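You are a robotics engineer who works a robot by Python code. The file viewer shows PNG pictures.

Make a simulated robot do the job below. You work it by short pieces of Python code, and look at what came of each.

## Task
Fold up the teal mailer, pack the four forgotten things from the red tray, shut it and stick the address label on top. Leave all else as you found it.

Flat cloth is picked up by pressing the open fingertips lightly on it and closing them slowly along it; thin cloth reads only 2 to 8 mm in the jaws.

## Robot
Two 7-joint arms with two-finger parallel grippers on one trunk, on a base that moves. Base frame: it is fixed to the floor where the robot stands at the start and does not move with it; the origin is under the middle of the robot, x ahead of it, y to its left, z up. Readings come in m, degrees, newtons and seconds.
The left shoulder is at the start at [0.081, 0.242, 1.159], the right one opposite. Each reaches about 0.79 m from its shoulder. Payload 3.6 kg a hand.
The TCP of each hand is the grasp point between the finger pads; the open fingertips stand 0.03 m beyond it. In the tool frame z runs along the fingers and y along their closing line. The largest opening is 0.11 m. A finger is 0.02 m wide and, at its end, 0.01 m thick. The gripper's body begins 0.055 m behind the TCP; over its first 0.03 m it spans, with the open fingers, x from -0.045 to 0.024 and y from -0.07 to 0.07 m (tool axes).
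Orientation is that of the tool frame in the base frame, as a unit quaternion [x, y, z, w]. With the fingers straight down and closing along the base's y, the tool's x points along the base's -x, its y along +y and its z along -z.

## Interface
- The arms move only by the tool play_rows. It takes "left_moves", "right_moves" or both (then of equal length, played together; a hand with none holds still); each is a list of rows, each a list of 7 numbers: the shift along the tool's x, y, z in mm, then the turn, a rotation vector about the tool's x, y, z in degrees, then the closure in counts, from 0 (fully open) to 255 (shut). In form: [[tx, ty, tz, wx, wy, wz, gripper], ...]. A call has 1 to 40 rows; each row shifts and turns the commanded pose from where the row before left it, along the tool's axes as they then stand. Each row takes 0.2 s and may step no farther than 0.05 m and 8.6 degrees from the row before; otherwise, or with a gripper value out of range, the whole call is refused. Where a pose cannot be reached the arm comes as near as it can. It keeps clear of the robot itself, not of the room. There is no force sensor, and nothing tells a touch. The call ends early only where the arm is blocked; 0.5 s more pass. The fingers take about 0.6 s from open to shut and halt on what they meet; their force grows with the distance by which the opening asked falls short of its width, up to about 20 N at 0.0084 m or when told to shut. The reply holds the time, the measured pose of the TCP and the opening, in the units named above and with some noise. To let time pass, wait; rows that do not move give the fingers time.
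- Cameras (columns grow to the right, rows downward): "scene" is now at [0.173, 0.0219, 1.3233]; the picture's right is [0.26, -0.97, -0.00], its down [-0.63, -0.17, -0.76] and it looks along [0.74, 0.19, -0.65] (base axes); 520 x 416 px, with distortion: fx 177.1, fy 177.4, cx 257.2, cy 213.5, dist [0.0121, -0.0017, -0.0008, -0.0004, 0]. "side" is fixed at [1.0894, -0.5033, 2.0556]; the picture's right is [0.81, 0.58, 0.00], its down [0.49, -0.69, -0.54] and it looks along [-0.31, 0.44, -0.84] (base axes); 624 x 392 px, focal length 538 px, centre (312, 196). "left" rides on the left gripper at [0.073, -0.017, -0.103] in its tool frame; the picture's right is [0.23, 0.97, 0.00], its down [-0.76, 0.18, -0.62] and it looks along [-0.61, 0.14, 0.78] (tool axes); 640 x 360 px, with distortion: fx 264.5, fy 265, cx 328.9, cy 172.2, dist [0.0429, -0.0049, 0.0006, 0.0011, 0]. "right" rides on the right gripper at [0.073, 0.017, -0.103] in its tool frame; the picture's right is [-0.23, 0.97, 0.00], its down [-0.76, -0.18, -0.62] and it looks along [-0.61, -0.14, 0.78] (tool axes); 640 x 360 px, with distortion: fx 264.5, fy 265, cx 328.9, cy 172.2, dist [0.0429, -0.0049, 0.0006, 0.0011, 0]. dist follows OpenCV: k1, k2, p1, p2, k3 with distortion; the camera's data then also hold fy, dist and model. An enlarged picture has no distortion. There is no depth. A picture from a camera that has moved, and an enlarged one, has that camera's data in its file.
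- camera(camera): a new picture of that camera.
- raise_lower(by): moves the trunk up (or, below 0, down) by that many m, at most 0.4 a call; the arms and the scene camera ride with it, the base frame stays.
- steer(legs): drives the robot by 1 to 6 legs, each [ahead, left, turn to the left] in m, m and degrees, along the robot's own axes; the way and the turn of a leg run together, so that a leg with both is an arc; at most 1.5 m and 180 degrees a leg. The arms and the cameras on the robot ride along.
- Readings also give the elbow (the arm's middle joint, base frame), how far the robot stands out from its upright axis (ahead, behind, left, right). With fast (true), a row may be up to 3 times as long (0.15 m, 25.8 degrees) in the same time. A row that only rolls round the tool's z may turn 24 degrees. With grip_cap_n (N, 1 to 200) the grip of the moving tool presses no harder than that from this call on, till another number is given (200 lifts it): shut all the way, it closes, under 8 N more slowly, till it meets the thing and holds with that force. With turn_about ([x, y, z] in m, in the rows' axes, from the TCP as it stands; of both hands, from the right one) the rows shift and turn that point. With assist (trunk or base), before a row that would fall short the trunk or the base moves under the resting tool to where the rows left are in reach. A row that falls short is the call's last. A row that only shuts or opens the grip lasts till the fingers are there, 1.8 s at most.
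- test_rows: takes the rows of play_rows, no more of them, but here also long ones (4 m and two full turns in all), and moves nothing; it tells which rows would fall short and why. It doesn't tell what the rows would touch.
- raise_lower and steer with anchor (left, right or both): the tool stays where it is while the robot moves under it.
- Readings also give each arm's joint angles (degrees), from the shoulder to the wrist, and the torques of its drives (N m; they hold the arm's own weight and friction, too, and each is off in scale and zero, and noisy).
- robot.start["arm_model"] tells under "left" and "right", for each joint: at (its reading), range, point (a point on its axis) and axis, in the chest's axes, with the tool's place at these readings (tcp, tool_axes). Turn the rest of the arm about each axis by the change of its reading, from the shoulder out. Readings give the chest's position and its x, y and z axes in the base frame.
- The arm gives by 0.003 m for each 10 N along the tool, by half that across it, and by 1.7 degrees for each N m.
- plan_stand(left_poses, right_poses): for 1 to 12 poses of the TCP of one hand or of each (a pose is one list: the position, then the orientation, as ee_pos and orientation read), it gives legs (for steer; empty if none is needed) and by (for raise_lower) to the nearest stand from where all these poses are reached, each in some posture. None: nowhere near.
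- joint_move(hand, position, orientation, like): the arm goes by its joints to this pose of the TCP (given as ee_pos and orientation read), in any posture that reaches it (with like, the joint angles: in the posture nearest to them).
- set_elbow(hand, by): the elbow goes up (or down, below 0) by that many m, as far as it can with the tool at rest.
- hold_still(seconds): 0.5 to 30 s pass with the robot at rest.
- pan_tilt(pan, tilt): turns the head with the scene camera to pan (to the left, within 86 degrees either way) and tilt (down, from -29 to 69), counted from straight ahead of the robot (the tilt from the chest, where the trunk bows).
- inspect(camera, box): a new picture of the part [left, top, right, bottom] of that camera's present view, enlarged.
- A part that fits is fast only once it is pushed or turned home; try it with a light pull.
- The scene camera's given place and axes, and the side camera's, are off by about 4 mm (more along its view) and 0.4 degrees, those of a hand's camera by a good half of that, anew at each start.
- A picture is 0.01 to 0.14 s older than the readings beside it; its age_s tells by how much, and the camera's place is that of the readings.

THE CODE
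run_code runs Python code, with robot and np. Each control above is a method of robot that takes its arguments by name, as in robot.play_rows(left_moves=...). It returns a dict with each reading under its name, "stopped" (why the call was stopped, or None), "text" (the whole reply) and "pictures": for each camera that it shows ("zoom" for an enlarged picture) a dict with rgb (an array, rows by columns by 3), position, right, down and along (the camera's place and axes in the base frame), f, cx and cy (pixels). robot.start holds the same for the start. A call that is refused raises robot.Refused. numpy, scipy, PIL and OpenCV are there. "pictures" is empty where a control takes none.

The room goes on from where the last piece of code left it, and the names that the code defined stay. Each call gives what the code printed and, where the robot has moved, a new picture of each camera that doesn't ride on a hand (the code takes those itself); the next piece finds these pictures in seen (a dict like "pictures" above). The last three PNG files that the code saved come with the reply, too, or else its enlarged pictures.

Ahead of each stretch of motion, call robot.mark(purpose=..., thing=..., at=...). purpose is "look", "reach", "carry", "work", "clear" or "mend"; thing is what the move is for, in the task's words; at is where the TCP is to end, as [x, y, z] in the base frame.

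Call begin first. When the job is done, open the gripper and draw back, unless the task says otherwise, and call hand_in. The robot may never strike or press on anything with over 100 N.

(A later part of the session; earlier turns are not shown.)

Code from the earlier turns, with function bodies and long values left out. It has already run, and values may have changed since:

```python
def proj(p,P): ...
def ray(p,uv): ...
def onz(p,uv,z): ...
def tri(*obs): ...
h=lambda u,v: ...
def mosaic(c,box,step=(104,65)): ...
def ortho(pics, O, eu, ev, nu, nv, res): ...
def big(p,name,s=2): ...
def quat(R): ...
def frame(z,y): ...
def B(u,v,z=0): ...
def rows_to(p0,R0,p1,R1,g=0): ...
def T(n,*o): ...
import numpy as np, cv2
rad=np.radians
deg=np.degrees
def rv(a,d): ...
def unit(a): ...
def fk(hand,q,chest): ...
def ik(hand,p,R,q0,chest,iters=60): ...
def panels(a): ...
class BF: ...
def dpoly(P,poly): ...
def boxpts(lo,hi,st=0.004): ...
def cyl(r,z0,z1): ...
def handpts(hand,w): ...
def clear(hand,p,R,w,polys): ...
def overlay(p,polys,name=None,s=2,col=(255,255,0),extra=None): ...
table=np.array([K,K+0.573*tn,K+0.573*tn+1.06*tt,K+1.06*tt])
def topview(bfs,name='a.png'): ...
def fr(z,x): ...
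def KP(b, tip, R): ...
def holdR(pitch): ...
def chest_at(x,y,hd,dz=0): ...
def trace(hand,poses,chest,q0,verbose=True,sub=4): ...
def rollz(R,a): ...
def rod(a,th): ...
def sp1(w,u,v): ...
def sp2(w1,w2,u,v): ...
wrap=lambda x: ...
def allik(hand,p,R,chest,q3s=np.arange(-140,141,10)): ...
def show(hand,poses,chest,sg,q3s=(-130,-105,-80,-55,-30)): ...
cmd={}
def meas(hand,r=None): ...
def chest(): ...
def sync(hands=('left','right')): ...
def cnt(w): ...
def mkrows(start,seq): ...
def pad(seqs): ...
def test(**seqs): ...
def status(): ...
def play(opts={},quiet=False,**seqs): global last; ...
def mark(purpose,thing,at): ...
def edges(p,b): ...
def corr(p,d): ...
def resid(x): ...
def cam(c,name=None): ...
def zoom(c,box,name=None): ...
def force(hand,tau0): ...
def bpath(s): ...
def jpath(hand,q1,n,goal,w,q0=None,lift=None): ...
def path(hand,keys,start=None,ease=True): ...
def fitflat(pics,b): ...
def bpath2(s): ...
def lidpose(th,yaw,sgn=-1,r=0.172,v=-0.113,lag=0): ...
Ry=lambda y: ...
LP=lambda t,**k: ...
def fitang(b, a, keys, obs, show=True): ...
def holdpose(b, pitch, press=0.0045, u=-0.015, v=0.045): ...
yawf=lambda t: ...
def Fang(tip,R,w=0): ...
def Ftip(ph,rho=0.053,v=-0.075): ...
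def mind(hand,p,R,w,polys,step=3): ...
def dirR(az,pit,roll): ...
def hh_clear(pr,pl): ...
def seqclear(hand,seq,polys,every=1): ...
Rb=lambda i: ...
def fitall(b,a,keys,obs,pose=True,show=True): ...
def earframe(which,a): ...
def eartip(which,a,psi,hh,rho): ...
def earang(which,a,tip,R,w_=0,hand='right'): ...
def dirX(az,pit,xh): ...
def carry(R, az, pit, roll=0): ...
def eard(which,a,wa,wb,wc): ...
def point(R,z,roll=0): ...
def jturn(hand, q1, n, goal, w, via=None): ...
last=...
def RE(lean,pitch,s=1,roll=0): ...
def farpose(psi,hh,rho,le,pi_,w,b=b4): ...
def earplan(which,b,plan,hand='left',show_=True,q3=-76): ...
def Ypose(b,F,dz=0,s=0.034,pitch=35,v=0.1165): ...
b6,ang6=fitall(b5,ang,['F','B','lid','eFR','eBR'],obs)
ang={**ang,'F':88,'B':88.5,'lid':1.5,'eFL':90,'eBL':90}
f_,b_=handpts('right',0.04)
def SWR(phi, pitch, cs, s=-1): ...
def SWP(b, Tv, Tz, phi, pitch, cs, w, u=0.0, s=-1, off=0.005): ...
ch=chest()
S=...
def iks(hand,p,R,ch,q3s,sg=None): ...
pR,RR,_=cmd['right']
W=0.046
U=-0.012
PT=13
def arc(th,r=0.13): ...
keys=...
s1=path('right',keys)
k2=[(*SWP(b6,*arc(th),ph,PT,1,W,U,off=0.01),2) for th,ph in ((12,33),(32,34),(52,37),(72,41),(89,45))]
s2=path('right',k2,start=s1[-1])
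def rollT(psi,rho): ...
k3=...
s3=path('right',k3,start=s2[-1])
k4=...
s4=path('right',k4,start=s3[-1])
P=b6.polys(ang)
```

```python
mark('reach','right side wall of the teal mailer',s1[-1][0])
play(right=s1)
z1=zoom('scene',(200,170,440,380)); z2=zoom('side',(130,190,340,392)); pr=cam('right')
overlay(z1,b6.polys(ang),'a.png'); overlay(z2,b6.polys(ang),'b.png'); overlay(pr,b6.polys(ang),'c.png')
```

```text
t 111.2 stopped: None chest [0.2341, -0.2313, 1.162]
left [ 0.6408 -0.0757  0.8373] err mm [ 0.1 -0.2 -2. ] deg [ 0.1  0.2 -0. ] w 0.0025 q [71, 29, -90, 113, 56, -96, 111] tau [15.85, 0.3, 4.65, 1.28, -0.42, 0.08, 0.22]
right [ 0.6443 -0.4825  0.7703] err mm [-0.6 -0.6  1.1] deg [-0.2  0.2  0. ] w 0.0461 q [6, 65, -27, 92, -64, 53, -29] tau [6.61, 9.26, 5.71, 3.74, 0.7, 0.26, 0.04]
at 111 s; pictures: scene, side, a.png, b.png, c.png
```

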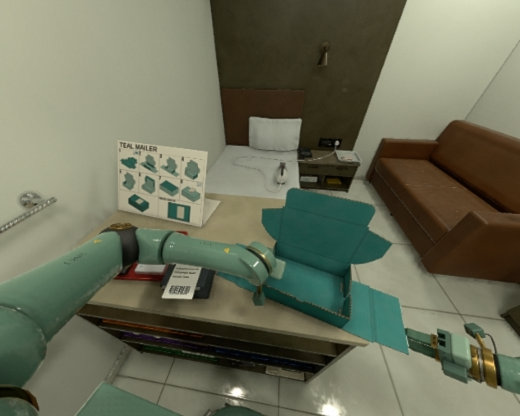

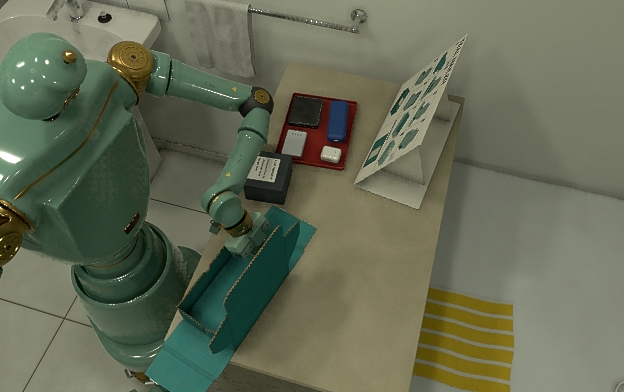

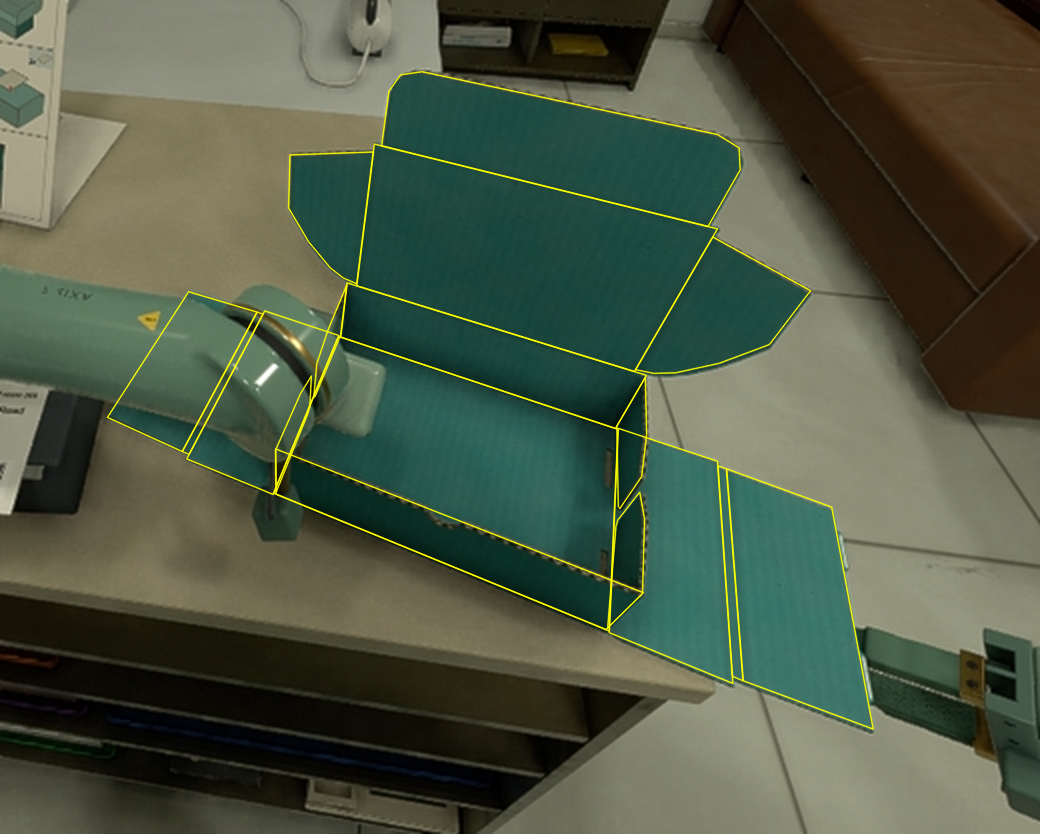

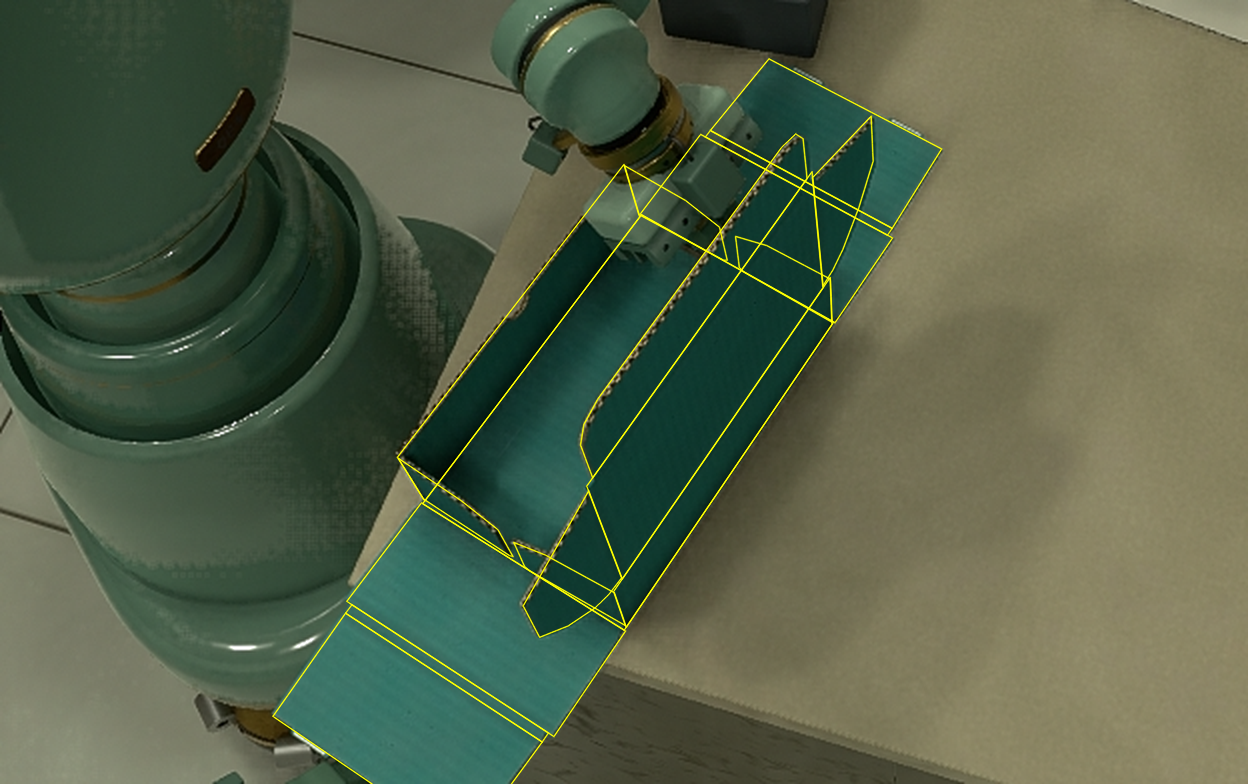

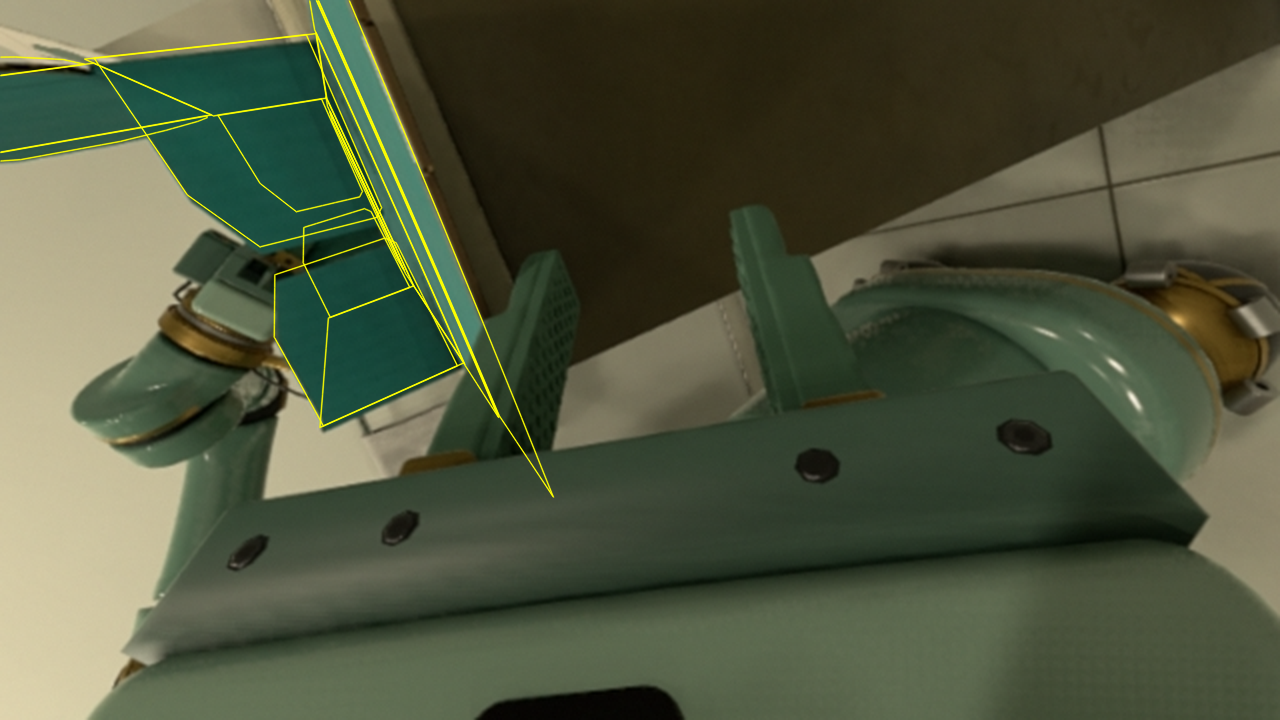

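```python
mark('work','right side wall of the teal mailer',s2[-1][0])
play(right=s2)
a2={**ang,'SR':89}
z1=zoom('scene',(200,170,440,380)); z2=zoom('side',(130,190,340,392)); pr=cam('right')
overlay(z1,b6.polys(a2),'a.png'); overlay(z2,b6.polys(a2),'b.png'); overlay(pr,b6.polys(a2),'c.png')
```

```text
t 113.7 stopped: None chest [0.2342, -0.2312, 1.162]
left [ 0.6409 -0.0755  0.8373] err mm [ 0.2  0.  -2. ] deg [-0.3  0.2 -0.3] w 0.0025 q [71, 29, -90, 113, 56, -96, 110] tau [15.28, -0.65, 4.64, 1.44, -0.72, -0.16, 0.29]
right [ 0.6343 -0.358   0.9296] err mm [-1.1 -0.5  0.3] deg [ 0.2 -0.1 -0.1] w 0.0465 q [34, 69, -36, 128, -111, 57, 40] tau [8.21, 6.43, 5.69, 3.1, 0.11, -0.48, 0.08]
at 114 s; pictures: scene, side, a.png, b.png, c.png
```

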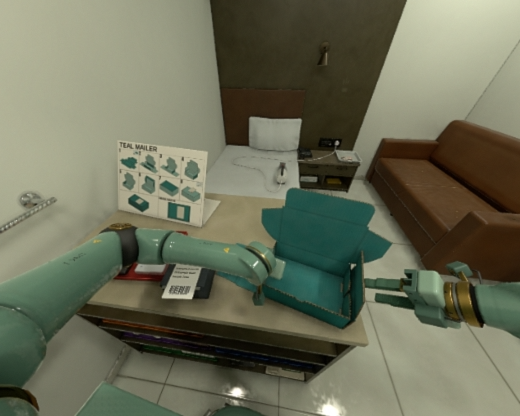

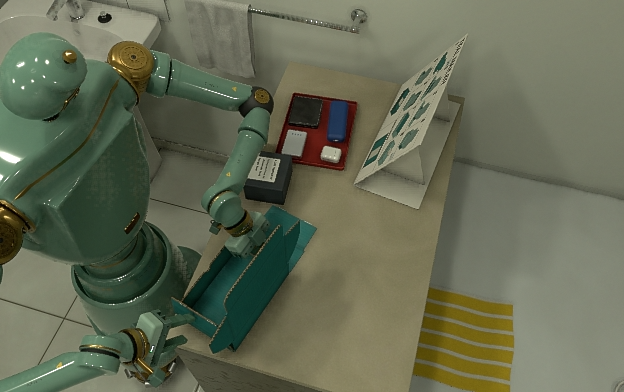

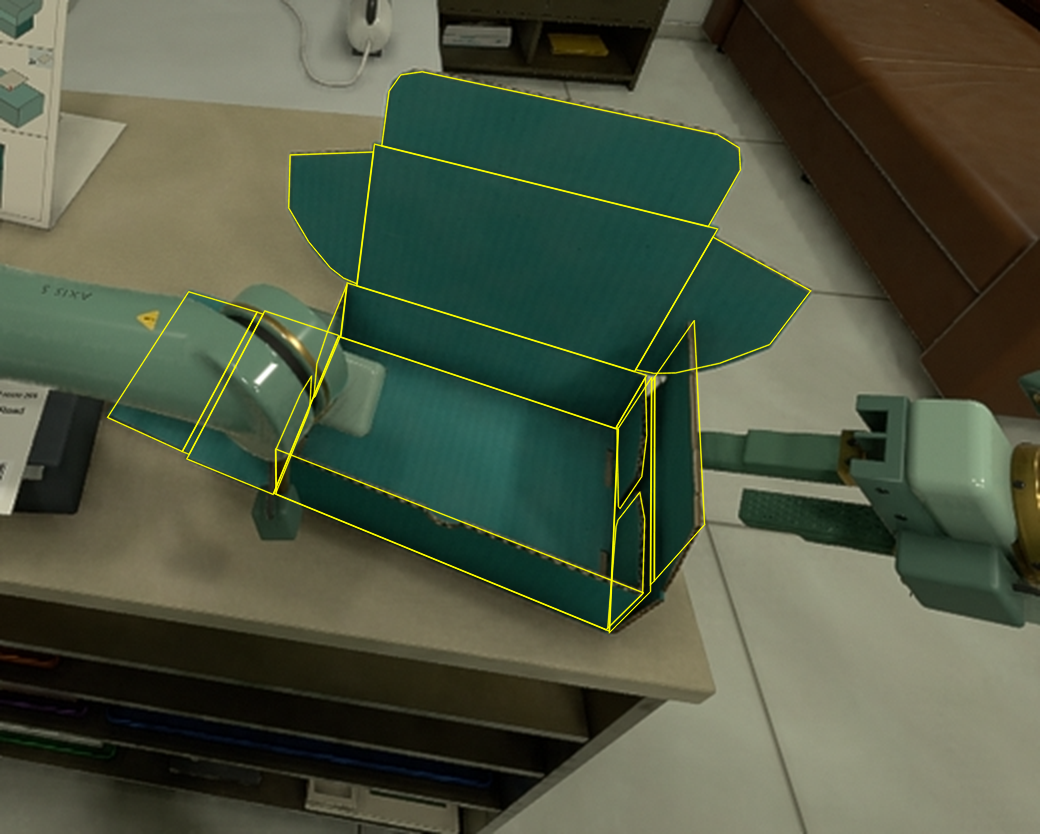

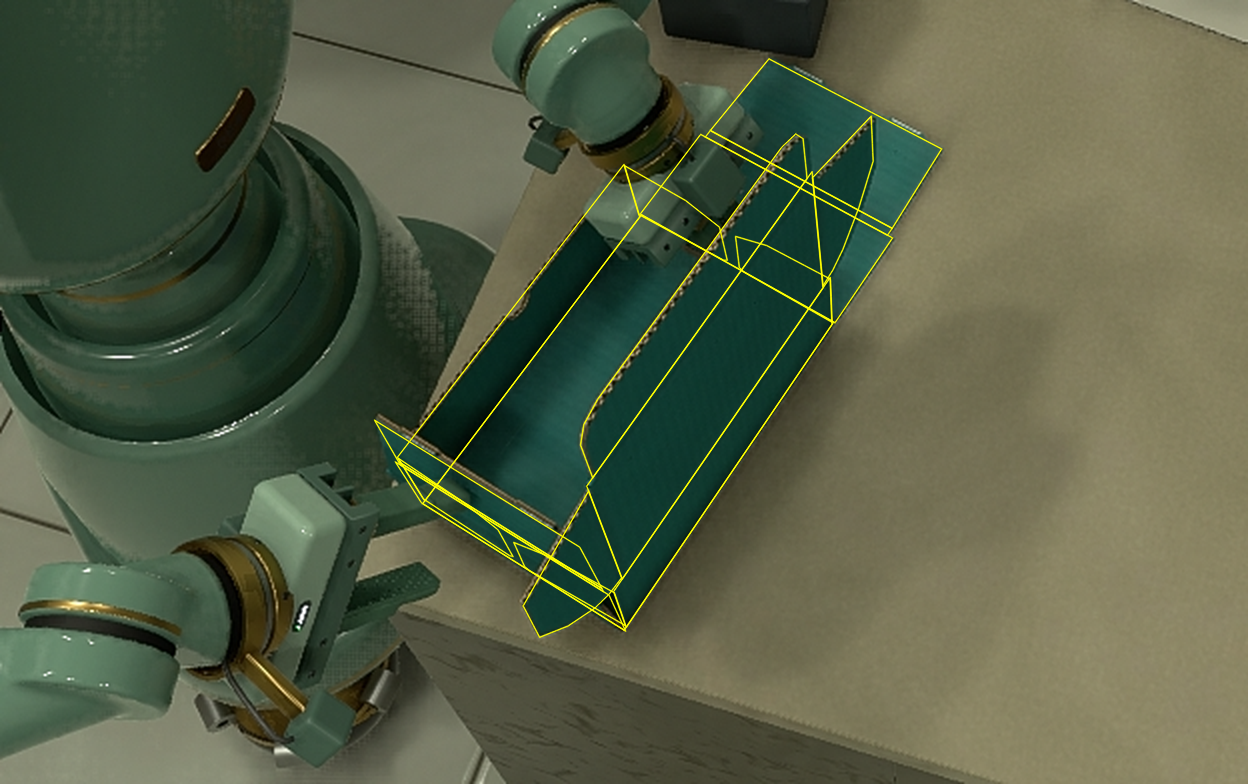

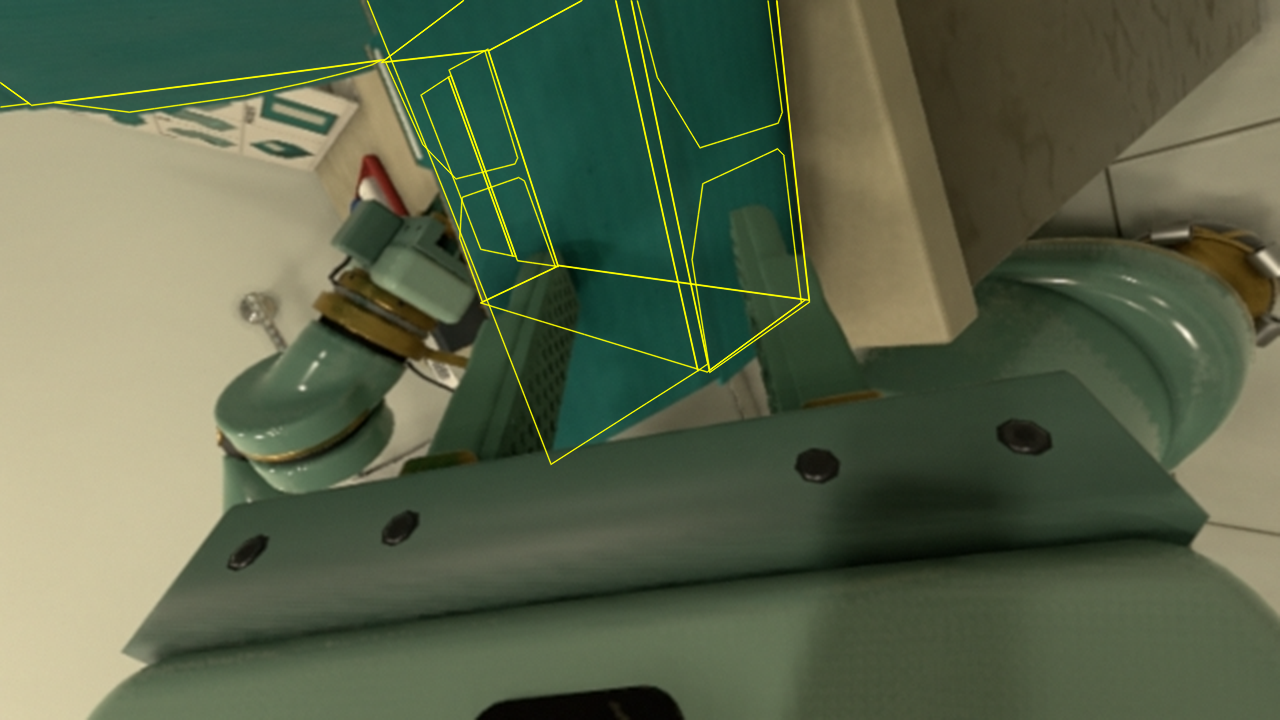

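```python
r=test(right=s3+s4)
if 'every row' in r['text']:
    mark('work','right inner wall of the teal mailer',s3[-1][0])
    play(right=s3)
    a2={**ang,'SR':89,'IR':92}
    z1=zoom('scene',(280,230,400,330)); z2=zoom('side',(150,270,280,370)); pr=cam('right')
    overlay(z1,b6.polys(a2),'a.png'); overlay(z2,b6.polys(a2),'b.png'); big(pr,'c.png')
```

```text
right_moves 14 max step 14 mm 4.0 deg
every row is in reach
Traceback (most recent call last):
  File "code87", line 3, in <module>
    if 'every row' in r['text']:
                      ~^^^^^^^^
TypeError: 'bool' object is not subscriptable
at 114 s; pictures: scene, side
```

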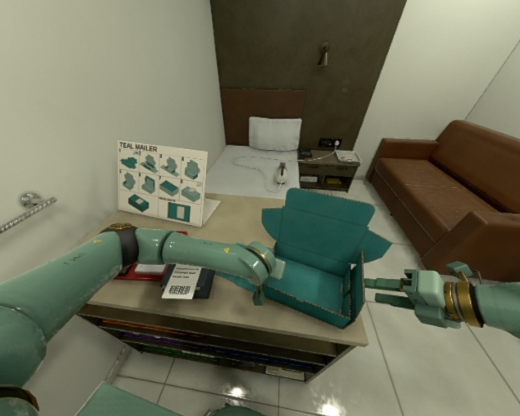

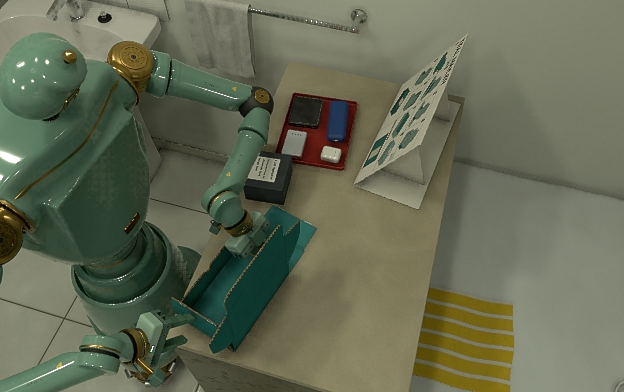

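```python
def tips(b,s,sd=-1):
    p,R,w=s; t=p+0.03*R[:,2]; a=b.inv(t+R[:,1]*w/2); c=b.inv(t-R[:,1]*w/2)
    if sd*a[1]>sd*c[1]: a,c=c,a
    return a,c
def SWO(b,Ov,Oz,phi,pitch,cs,w,u=0.0,s=-1):
    # O = pad edge of the outer fingertip
    R=SWR(phi,pitch,cs,s); n=np.array([0,-s*np.sin(rad(phi)),np.cos(rad(phi))])
    return (*KP(b,np.array([u,s*Ov,Oz])+n*w/2,R),w)
k3=[(*SWP(b6,*rollT(25,0.056),52,PT,1,W,U,off=0.01),2),(*SWP(b6,*rollT(50,0.052),59,PT,1,W,U,off=0.01),2),
    (*SWO(b6,0.1245,0.069,65,PT,1,W,U),2),(*SWO(b6,0.1225,0.055,70,PT,1,W,U),2)]
s3=path('right',k3)
k4=[(*SWO(b6,0.122,0.042,76,PT,1,0.043,U),2),(*SWO(b6,0.122,0.032,82,PT,1,0.030,U),2),(*SWO(b6,0.1215,0.029,87,PT,1,0.016,U),2)]
s4=path('right',k4,start=s3[-1])
for s in s3+s4:
    a,c=tips(b6,s); print(a[1:].round(4),c[1:].round(4),'psi',deg(np.arctan2(a[1]+0.114,a[2]-0.073)).round(0),'rho',np.hypot(a[1]+0.114,a[2]-0.073).round(3))
```

```text
[-0.1169  0.1204] [-0.151   0.0896] psi -3.0 rho 0.047
[-0.1037  0.118 ] [-0.1399  0.0897] psi 13.0 rho 0.046
[-0.0935  0.1113] [-0.1314  0.0853] psi 28.0 rho 0.043
[-0.0866  0.102 ] [-0.126   0.0783] psi 43.0 rho 0.04
[-0.0843  0.0953] [-0.125   0.0738] psi 53.0 rho 0.037
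[-0.0828  0.0884] [-0.1245  0.069 ] psi 64.0 rho 0.035
[-0.0807  0.0782] [-0.1233  0.061 ] psi 81.0 rho 0.034
[-0.0793  0.0707] [-0.1225  0.055 ] psi 94.0 rho 0.035
[-0.0786  0.0629] [-0.1224  0.0491] psi 106.0 rho 0.037
[-0.0803  0.0524] [-0.122  0.042] psi 121.0 rho 0.04
[-0.0858  0.0432] [-0.1217  0.0363] psi 137.0 rho 0.041
[-0.0923  0.0362] [-0.122  0.032] psi 149.0 rho 0.043
[-0.0995  0.0319] [-0.1224  0.0299] psi 161.0 rho 0.044
[-0.1055  0.0298] [-0.1215  0.029 ] psi 169.0 rho 0.044
at 114 s; pictures: none, as the robot has not moved
```

```python
mark('work','right inner wall of the teal mailer',s3[-1][0])
play(right=s3)
a2={**ang,'SR':89,'IR':96}
z1=zoom('scene',(280,230,400,330)); z2=zoom('side',(150,270,280,370)); pr=cam('right')
overlay(z1,b6.polys(a2),'a.png'); overlay(z2,b6.polys(a2),'b.png'); big(pr,'c.png')
```

```text
t 115.7 stopped: None chest [0.234, -0.2309, 1.162]
left [ 0.6408 -0.0755  0.8372] err mm [ 0.1  0.  -2.1] deg [-0.2  0.2 -0.4] w 0.0025 q [71, 29, -90, 113, 56, -96, 110] tau [15.64, -0.68, 4.31, 0.88, -0.18, -0.1, 0.21]
right [ 0.6298 -0.3056  0.895 ] err mm [-1.4 -1.8  1.7] deg [ 0.  -0.1  0. ] w 0.0467 q [58, 50, -60, 128, -150, 95, 50] tau [10.58, 1.88, 4.75, 2.09, -0.3, -0.01, 0.11]
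at 116 s; pictures: scene, side, a.png, b.png, c.png
```

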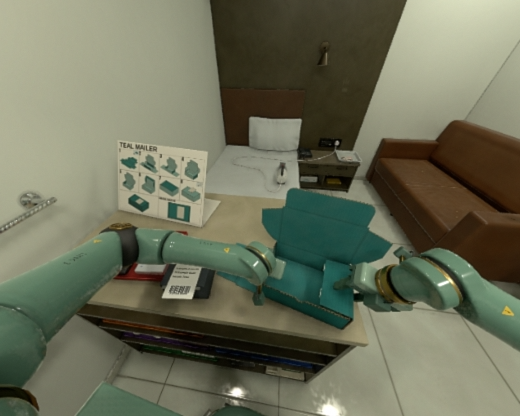

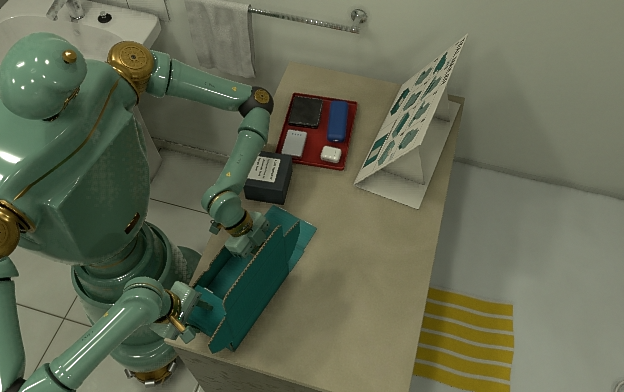

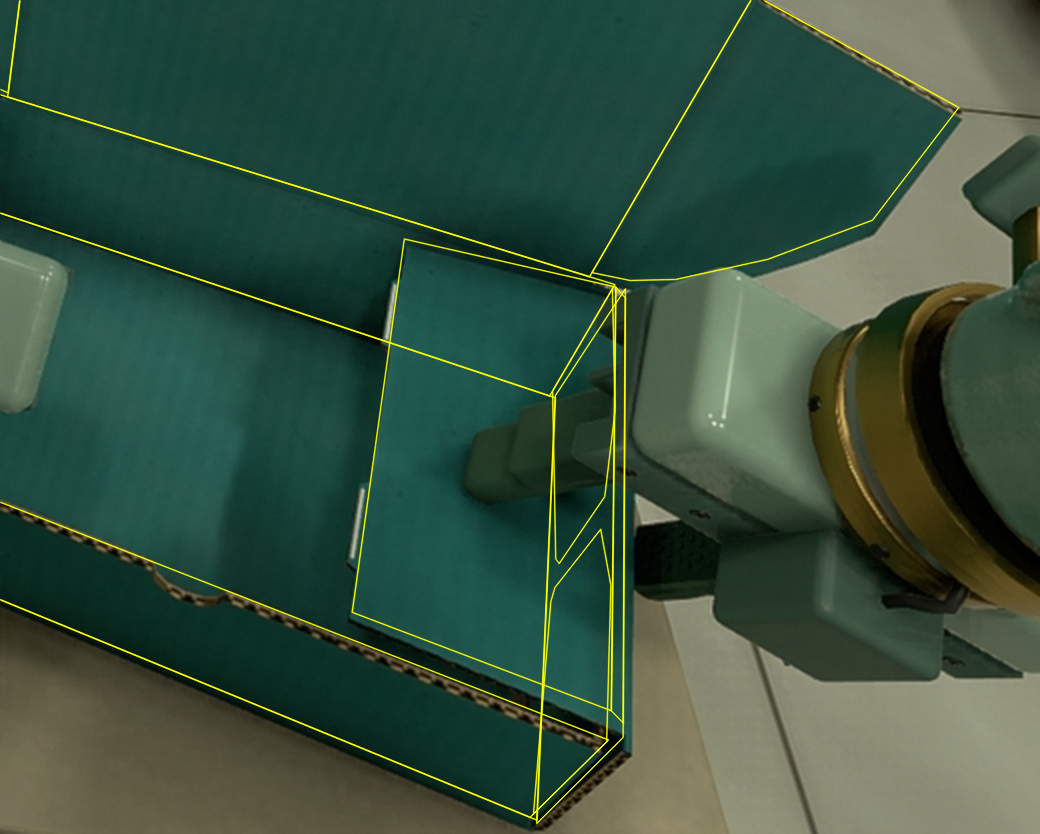

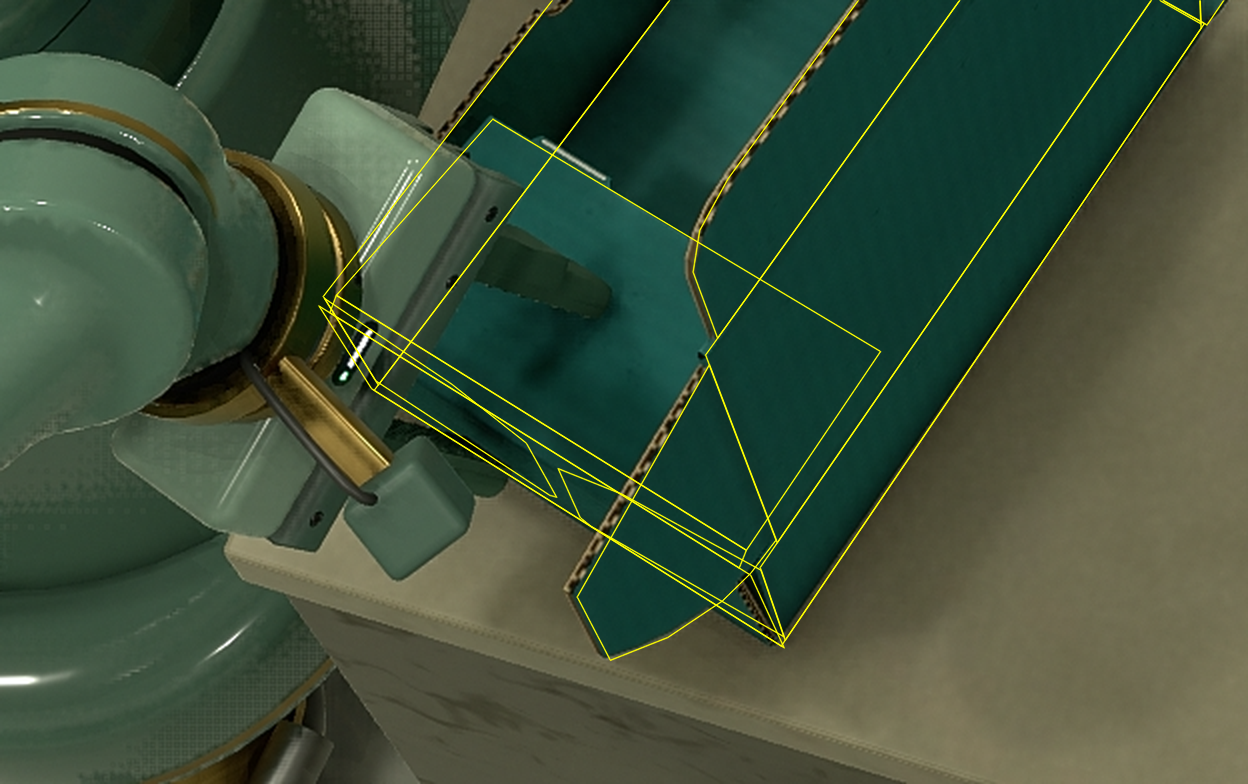

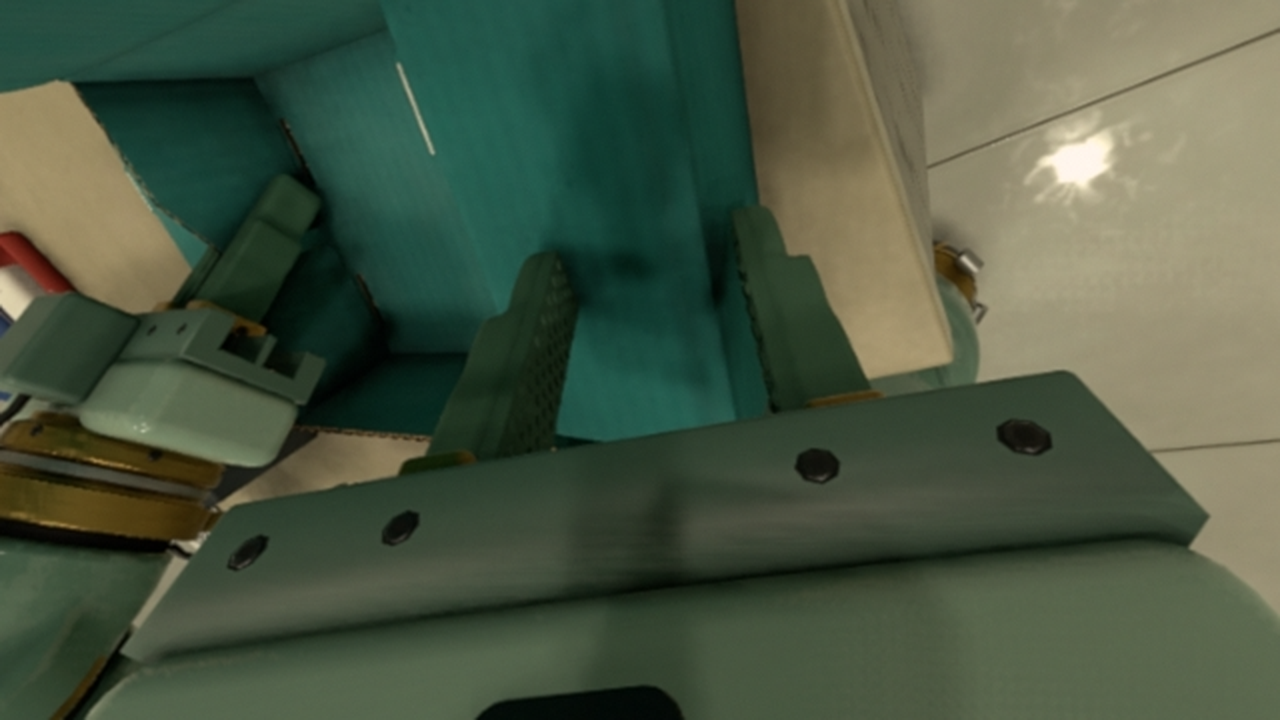

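```python
if test(right=s4):
    mark('work','right inner wall of the teal mailer',s4[-1][0])
    play(right=s4)
    a2={**ang,'SR':89,'IR':170}
    z1=zoom('scene',(300,250,390,330)); z2=zoom('side',(150,270,280,370)); pr=cam('right')
    big(z1,'a.png'); big(zoom('right',(200,0,420,200)),'b.png'); big(pr,'c.png')
```

```text
right_moves 6 max step 8 mm 3.5 deg
every row is in reach
t 117.2 stopped: None chest [0.2341, -0.2315, 1.1623]
left [ 0.6401 -0.0759  0.8375] err mm [-0.6 -0.4 -1.8] deg [-0.2  0.3 -0.4] w 0.0025 q [71, 29, -90, 113, 56, -96, 110] tau [16.62, 2.73, 4.57, 0.67, -0.32, -0.49, 0.21]
right [ 0.6303 -0.3045  0.8678] err mm [-1.3  3.4  6.2] deg [ 0.8 -0.4  0.2] w 0.0206 q [71, 44, -79, 124, -160, 107, 51] tau [7.13, 5.19, 0.74, -0.81, -0.11, 1.53, -0.06]
at 117 s; pictures: scene, side, a.png, b.png, c.png
```

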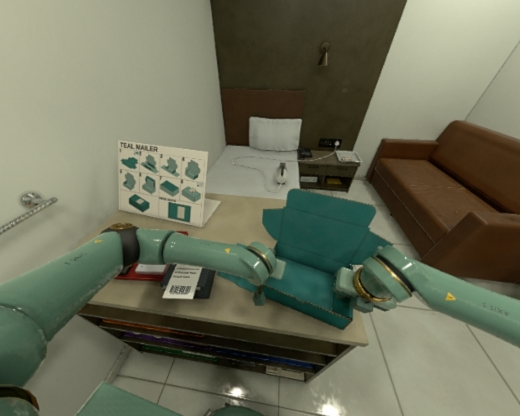

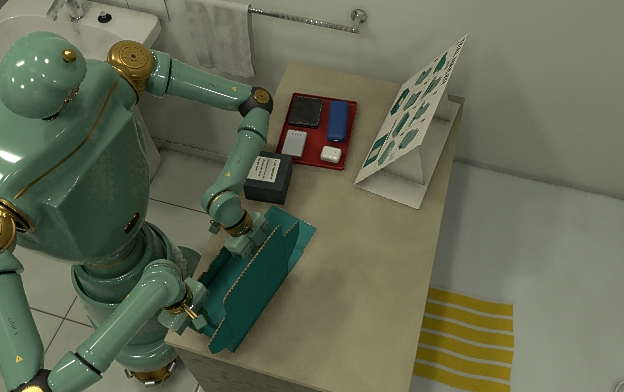

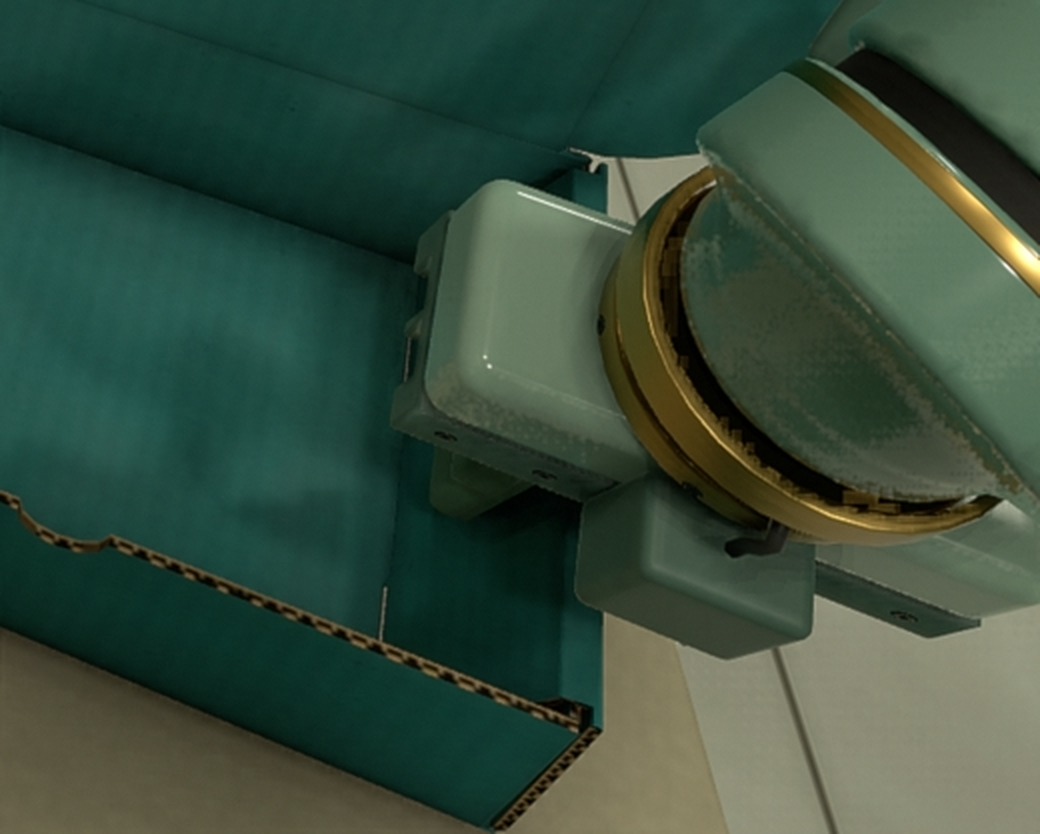

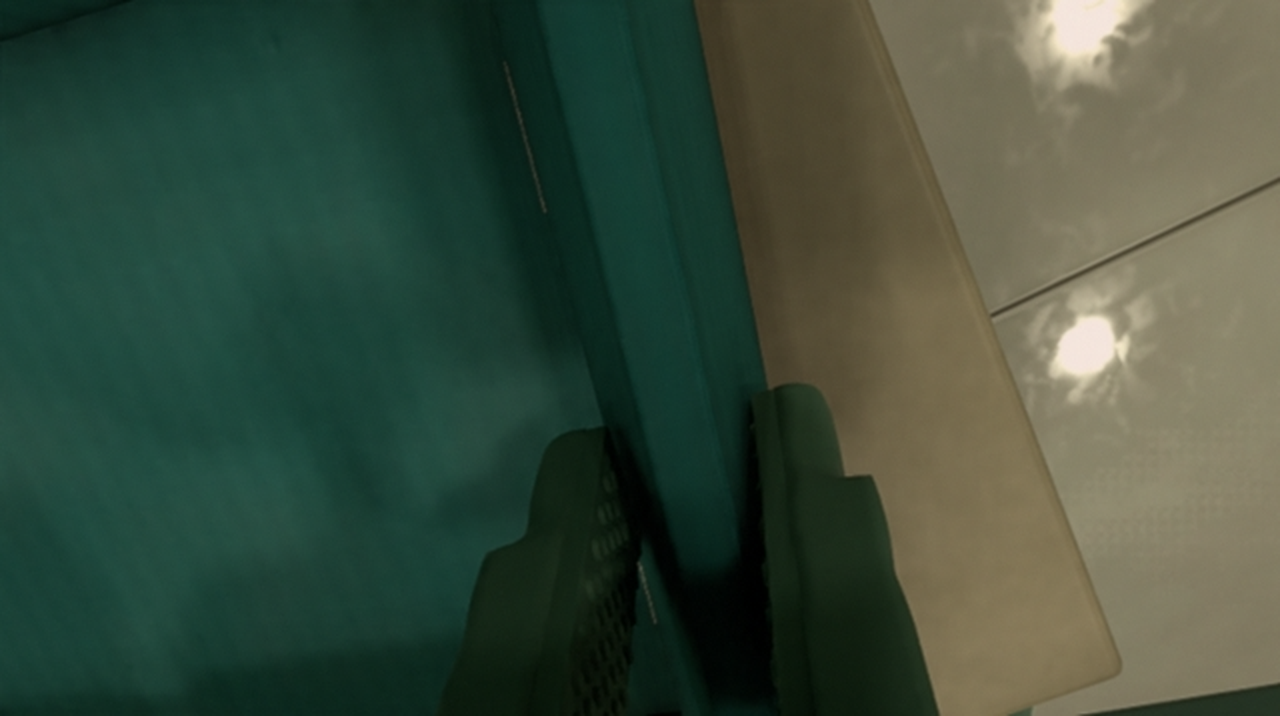

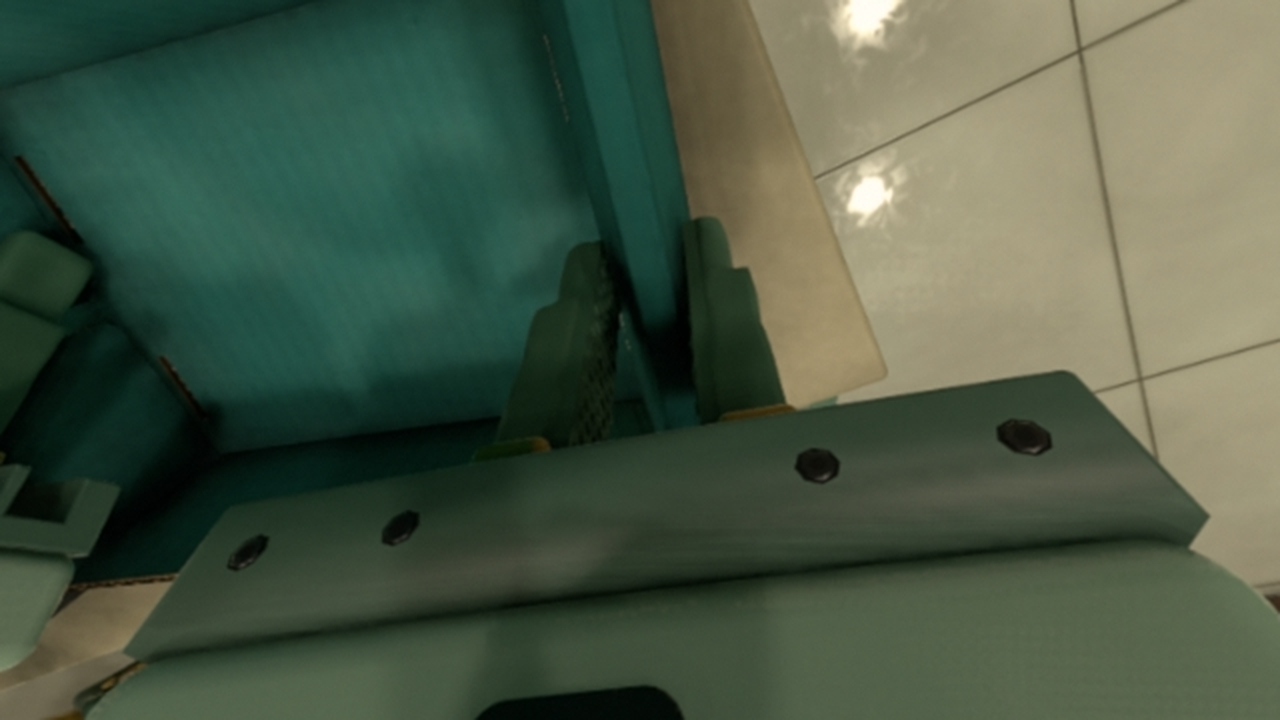

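```python
p,R=meas('right'); a,c=tips(b6,(p,R,0.0206)); print(a.round(4),c.round(4)); print([x.round(4) for x in tips(b6,cmd['right'])])
a2={**ang,'SR':89,'IR':165}
overlay(zoom('scene',(300,250,390,330)),b6.polys(a2),'a.png'); overlay(zoom('right',(200,0,420,200)),{k:v for k,v in b6.polys(a2).items() if k in('IR','SR','brR','base')},'b.png')
```

```text
[-0.0128 -0.0993  0.0364] [-0.0127 -0.1199  0.035 ]
[array([-0.012 , -0.1055,  0.0298]), array([-0.012 , -0.1215,  0.029 ])]
at 117 s; pictures: a.png, b.png
```

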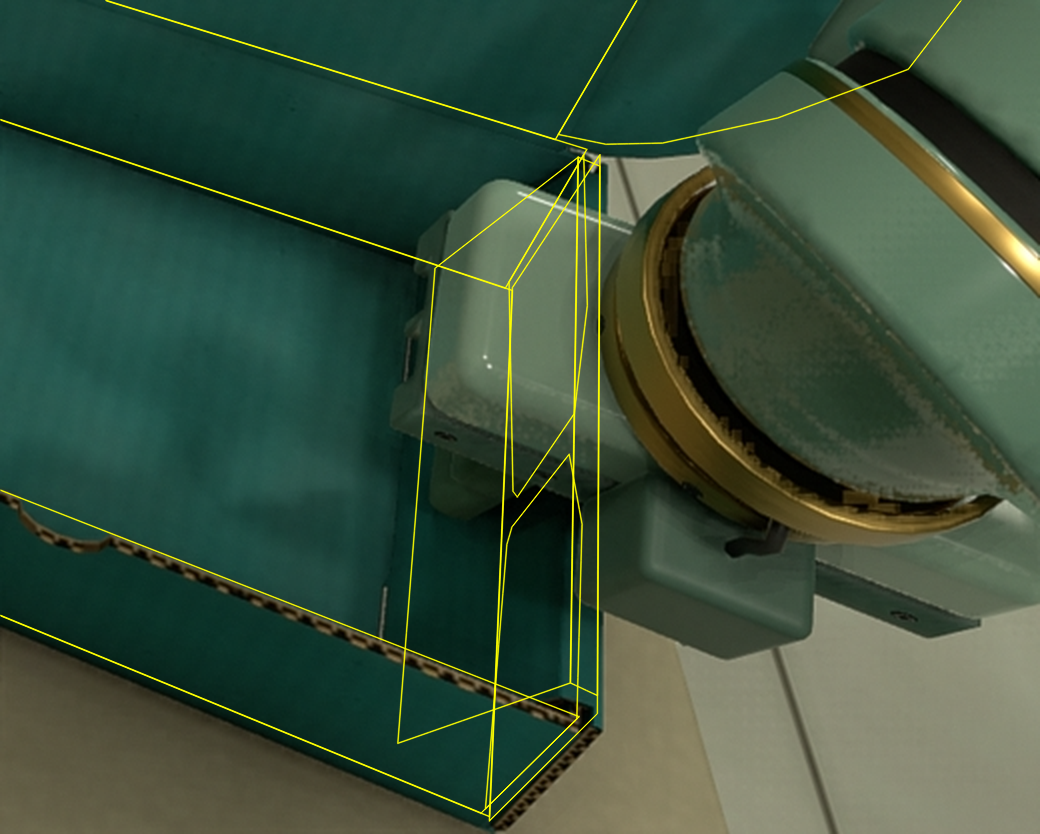

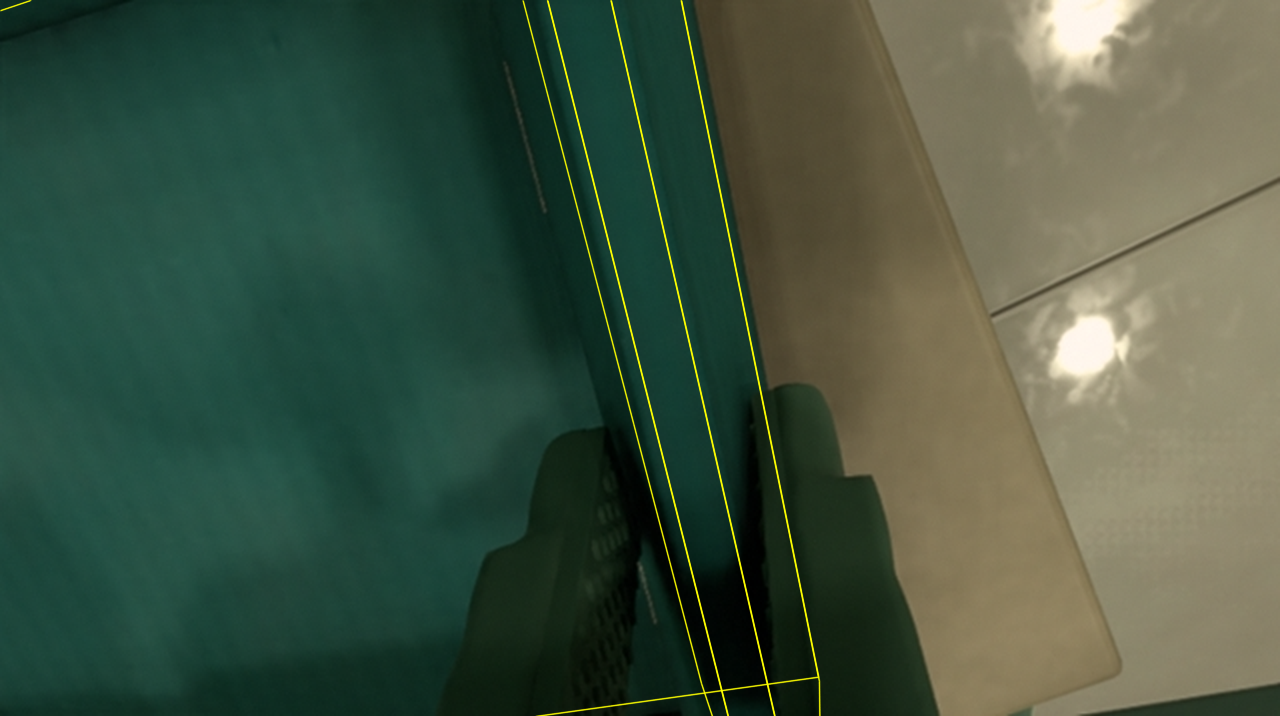

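```python
def SWC(b,Cv,Cz,phi,pitch,cs,w,u=0.0,s=-1):
    return (*KP(b,np.array([u,s*Cv,Cz]),SWR(phi,pitch,cs,s)),w)
k5=[(*SWC(b6,0.1125,0.0355,88,PT,1,0.016,U)[:2],0.016,2),(*SWC(b6,0.1155,0.036,89,PT,1,0,U)[:2],0.0,3),(*SWC(b6,0.1155,0.036,89,PT,1,0,U)[:2],0.0,1)]
s5=path('right',k5)
if test(right=s5):
    play(right=s5)
    p,R=meas('right'); print([x.round(4) for x in tips(b6,(p,R,last['right_gripper opening'] if 'right_gripper opening' in last else 0.01))])
    big(zoom('scene',(300,250,390,330)),'a.png'); big(zoom('right',(200,0,420,200)),'b.png'); big(zoom('side',(150,270,280,370)),'c.png')
print([k for k in last])
```

```text
right_moves 6 max step 4 mm 0.5 deg
every row is in reach
t 118.5 stopped: None chest [0.2348, -0.2318, 1.1611]
left [ 0.64   -0.0792  0.8372] err mm [-0.7 -3.7 -2.1] deg [-0.3  0.2 -0.4] w 0.0024 q [71, 29, -90, 113, 57, -96, 110] tau [17.08, 5.56, 4.75, -0.37, -0.82, -1.19, 0.15]
right [ 0.6305 -0.3076  0.869 ] err mm [-1.1  1.3  0.8] deg [ 0.9  0.  -0.1] w 0.0197 q [78, 43, -86, 123, -156, 105, 55] tau [12.4, 3.09, 4.23, 1.2, -0.05, 1.26, -0.1]
[array([-0.013 , -0.1086,  0.037 ]), array([-0.013 , -0.1186,  0.0366])]
['stopped', 'text', 'time', 'left_ee_pos', 'left_orientation', 'left_gripper_width', 'left_joint angles', 'left_joint torques', 'left_elbow', 'right_ee_pos', 'right_orientation', 'right_gripper_width', 'right_joint angles', 'right_joint torques', 'right_elbow', "right joints allow a turn about the tool's z of", 'trunk travel left (down, up)', 'robot x, y, heading', 'stands out', 'chest position', 'chest axes', 'head pan, tilt', 'pictures']
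at 119 s; pictures: scene, side, a.png, b.png, c.png
```

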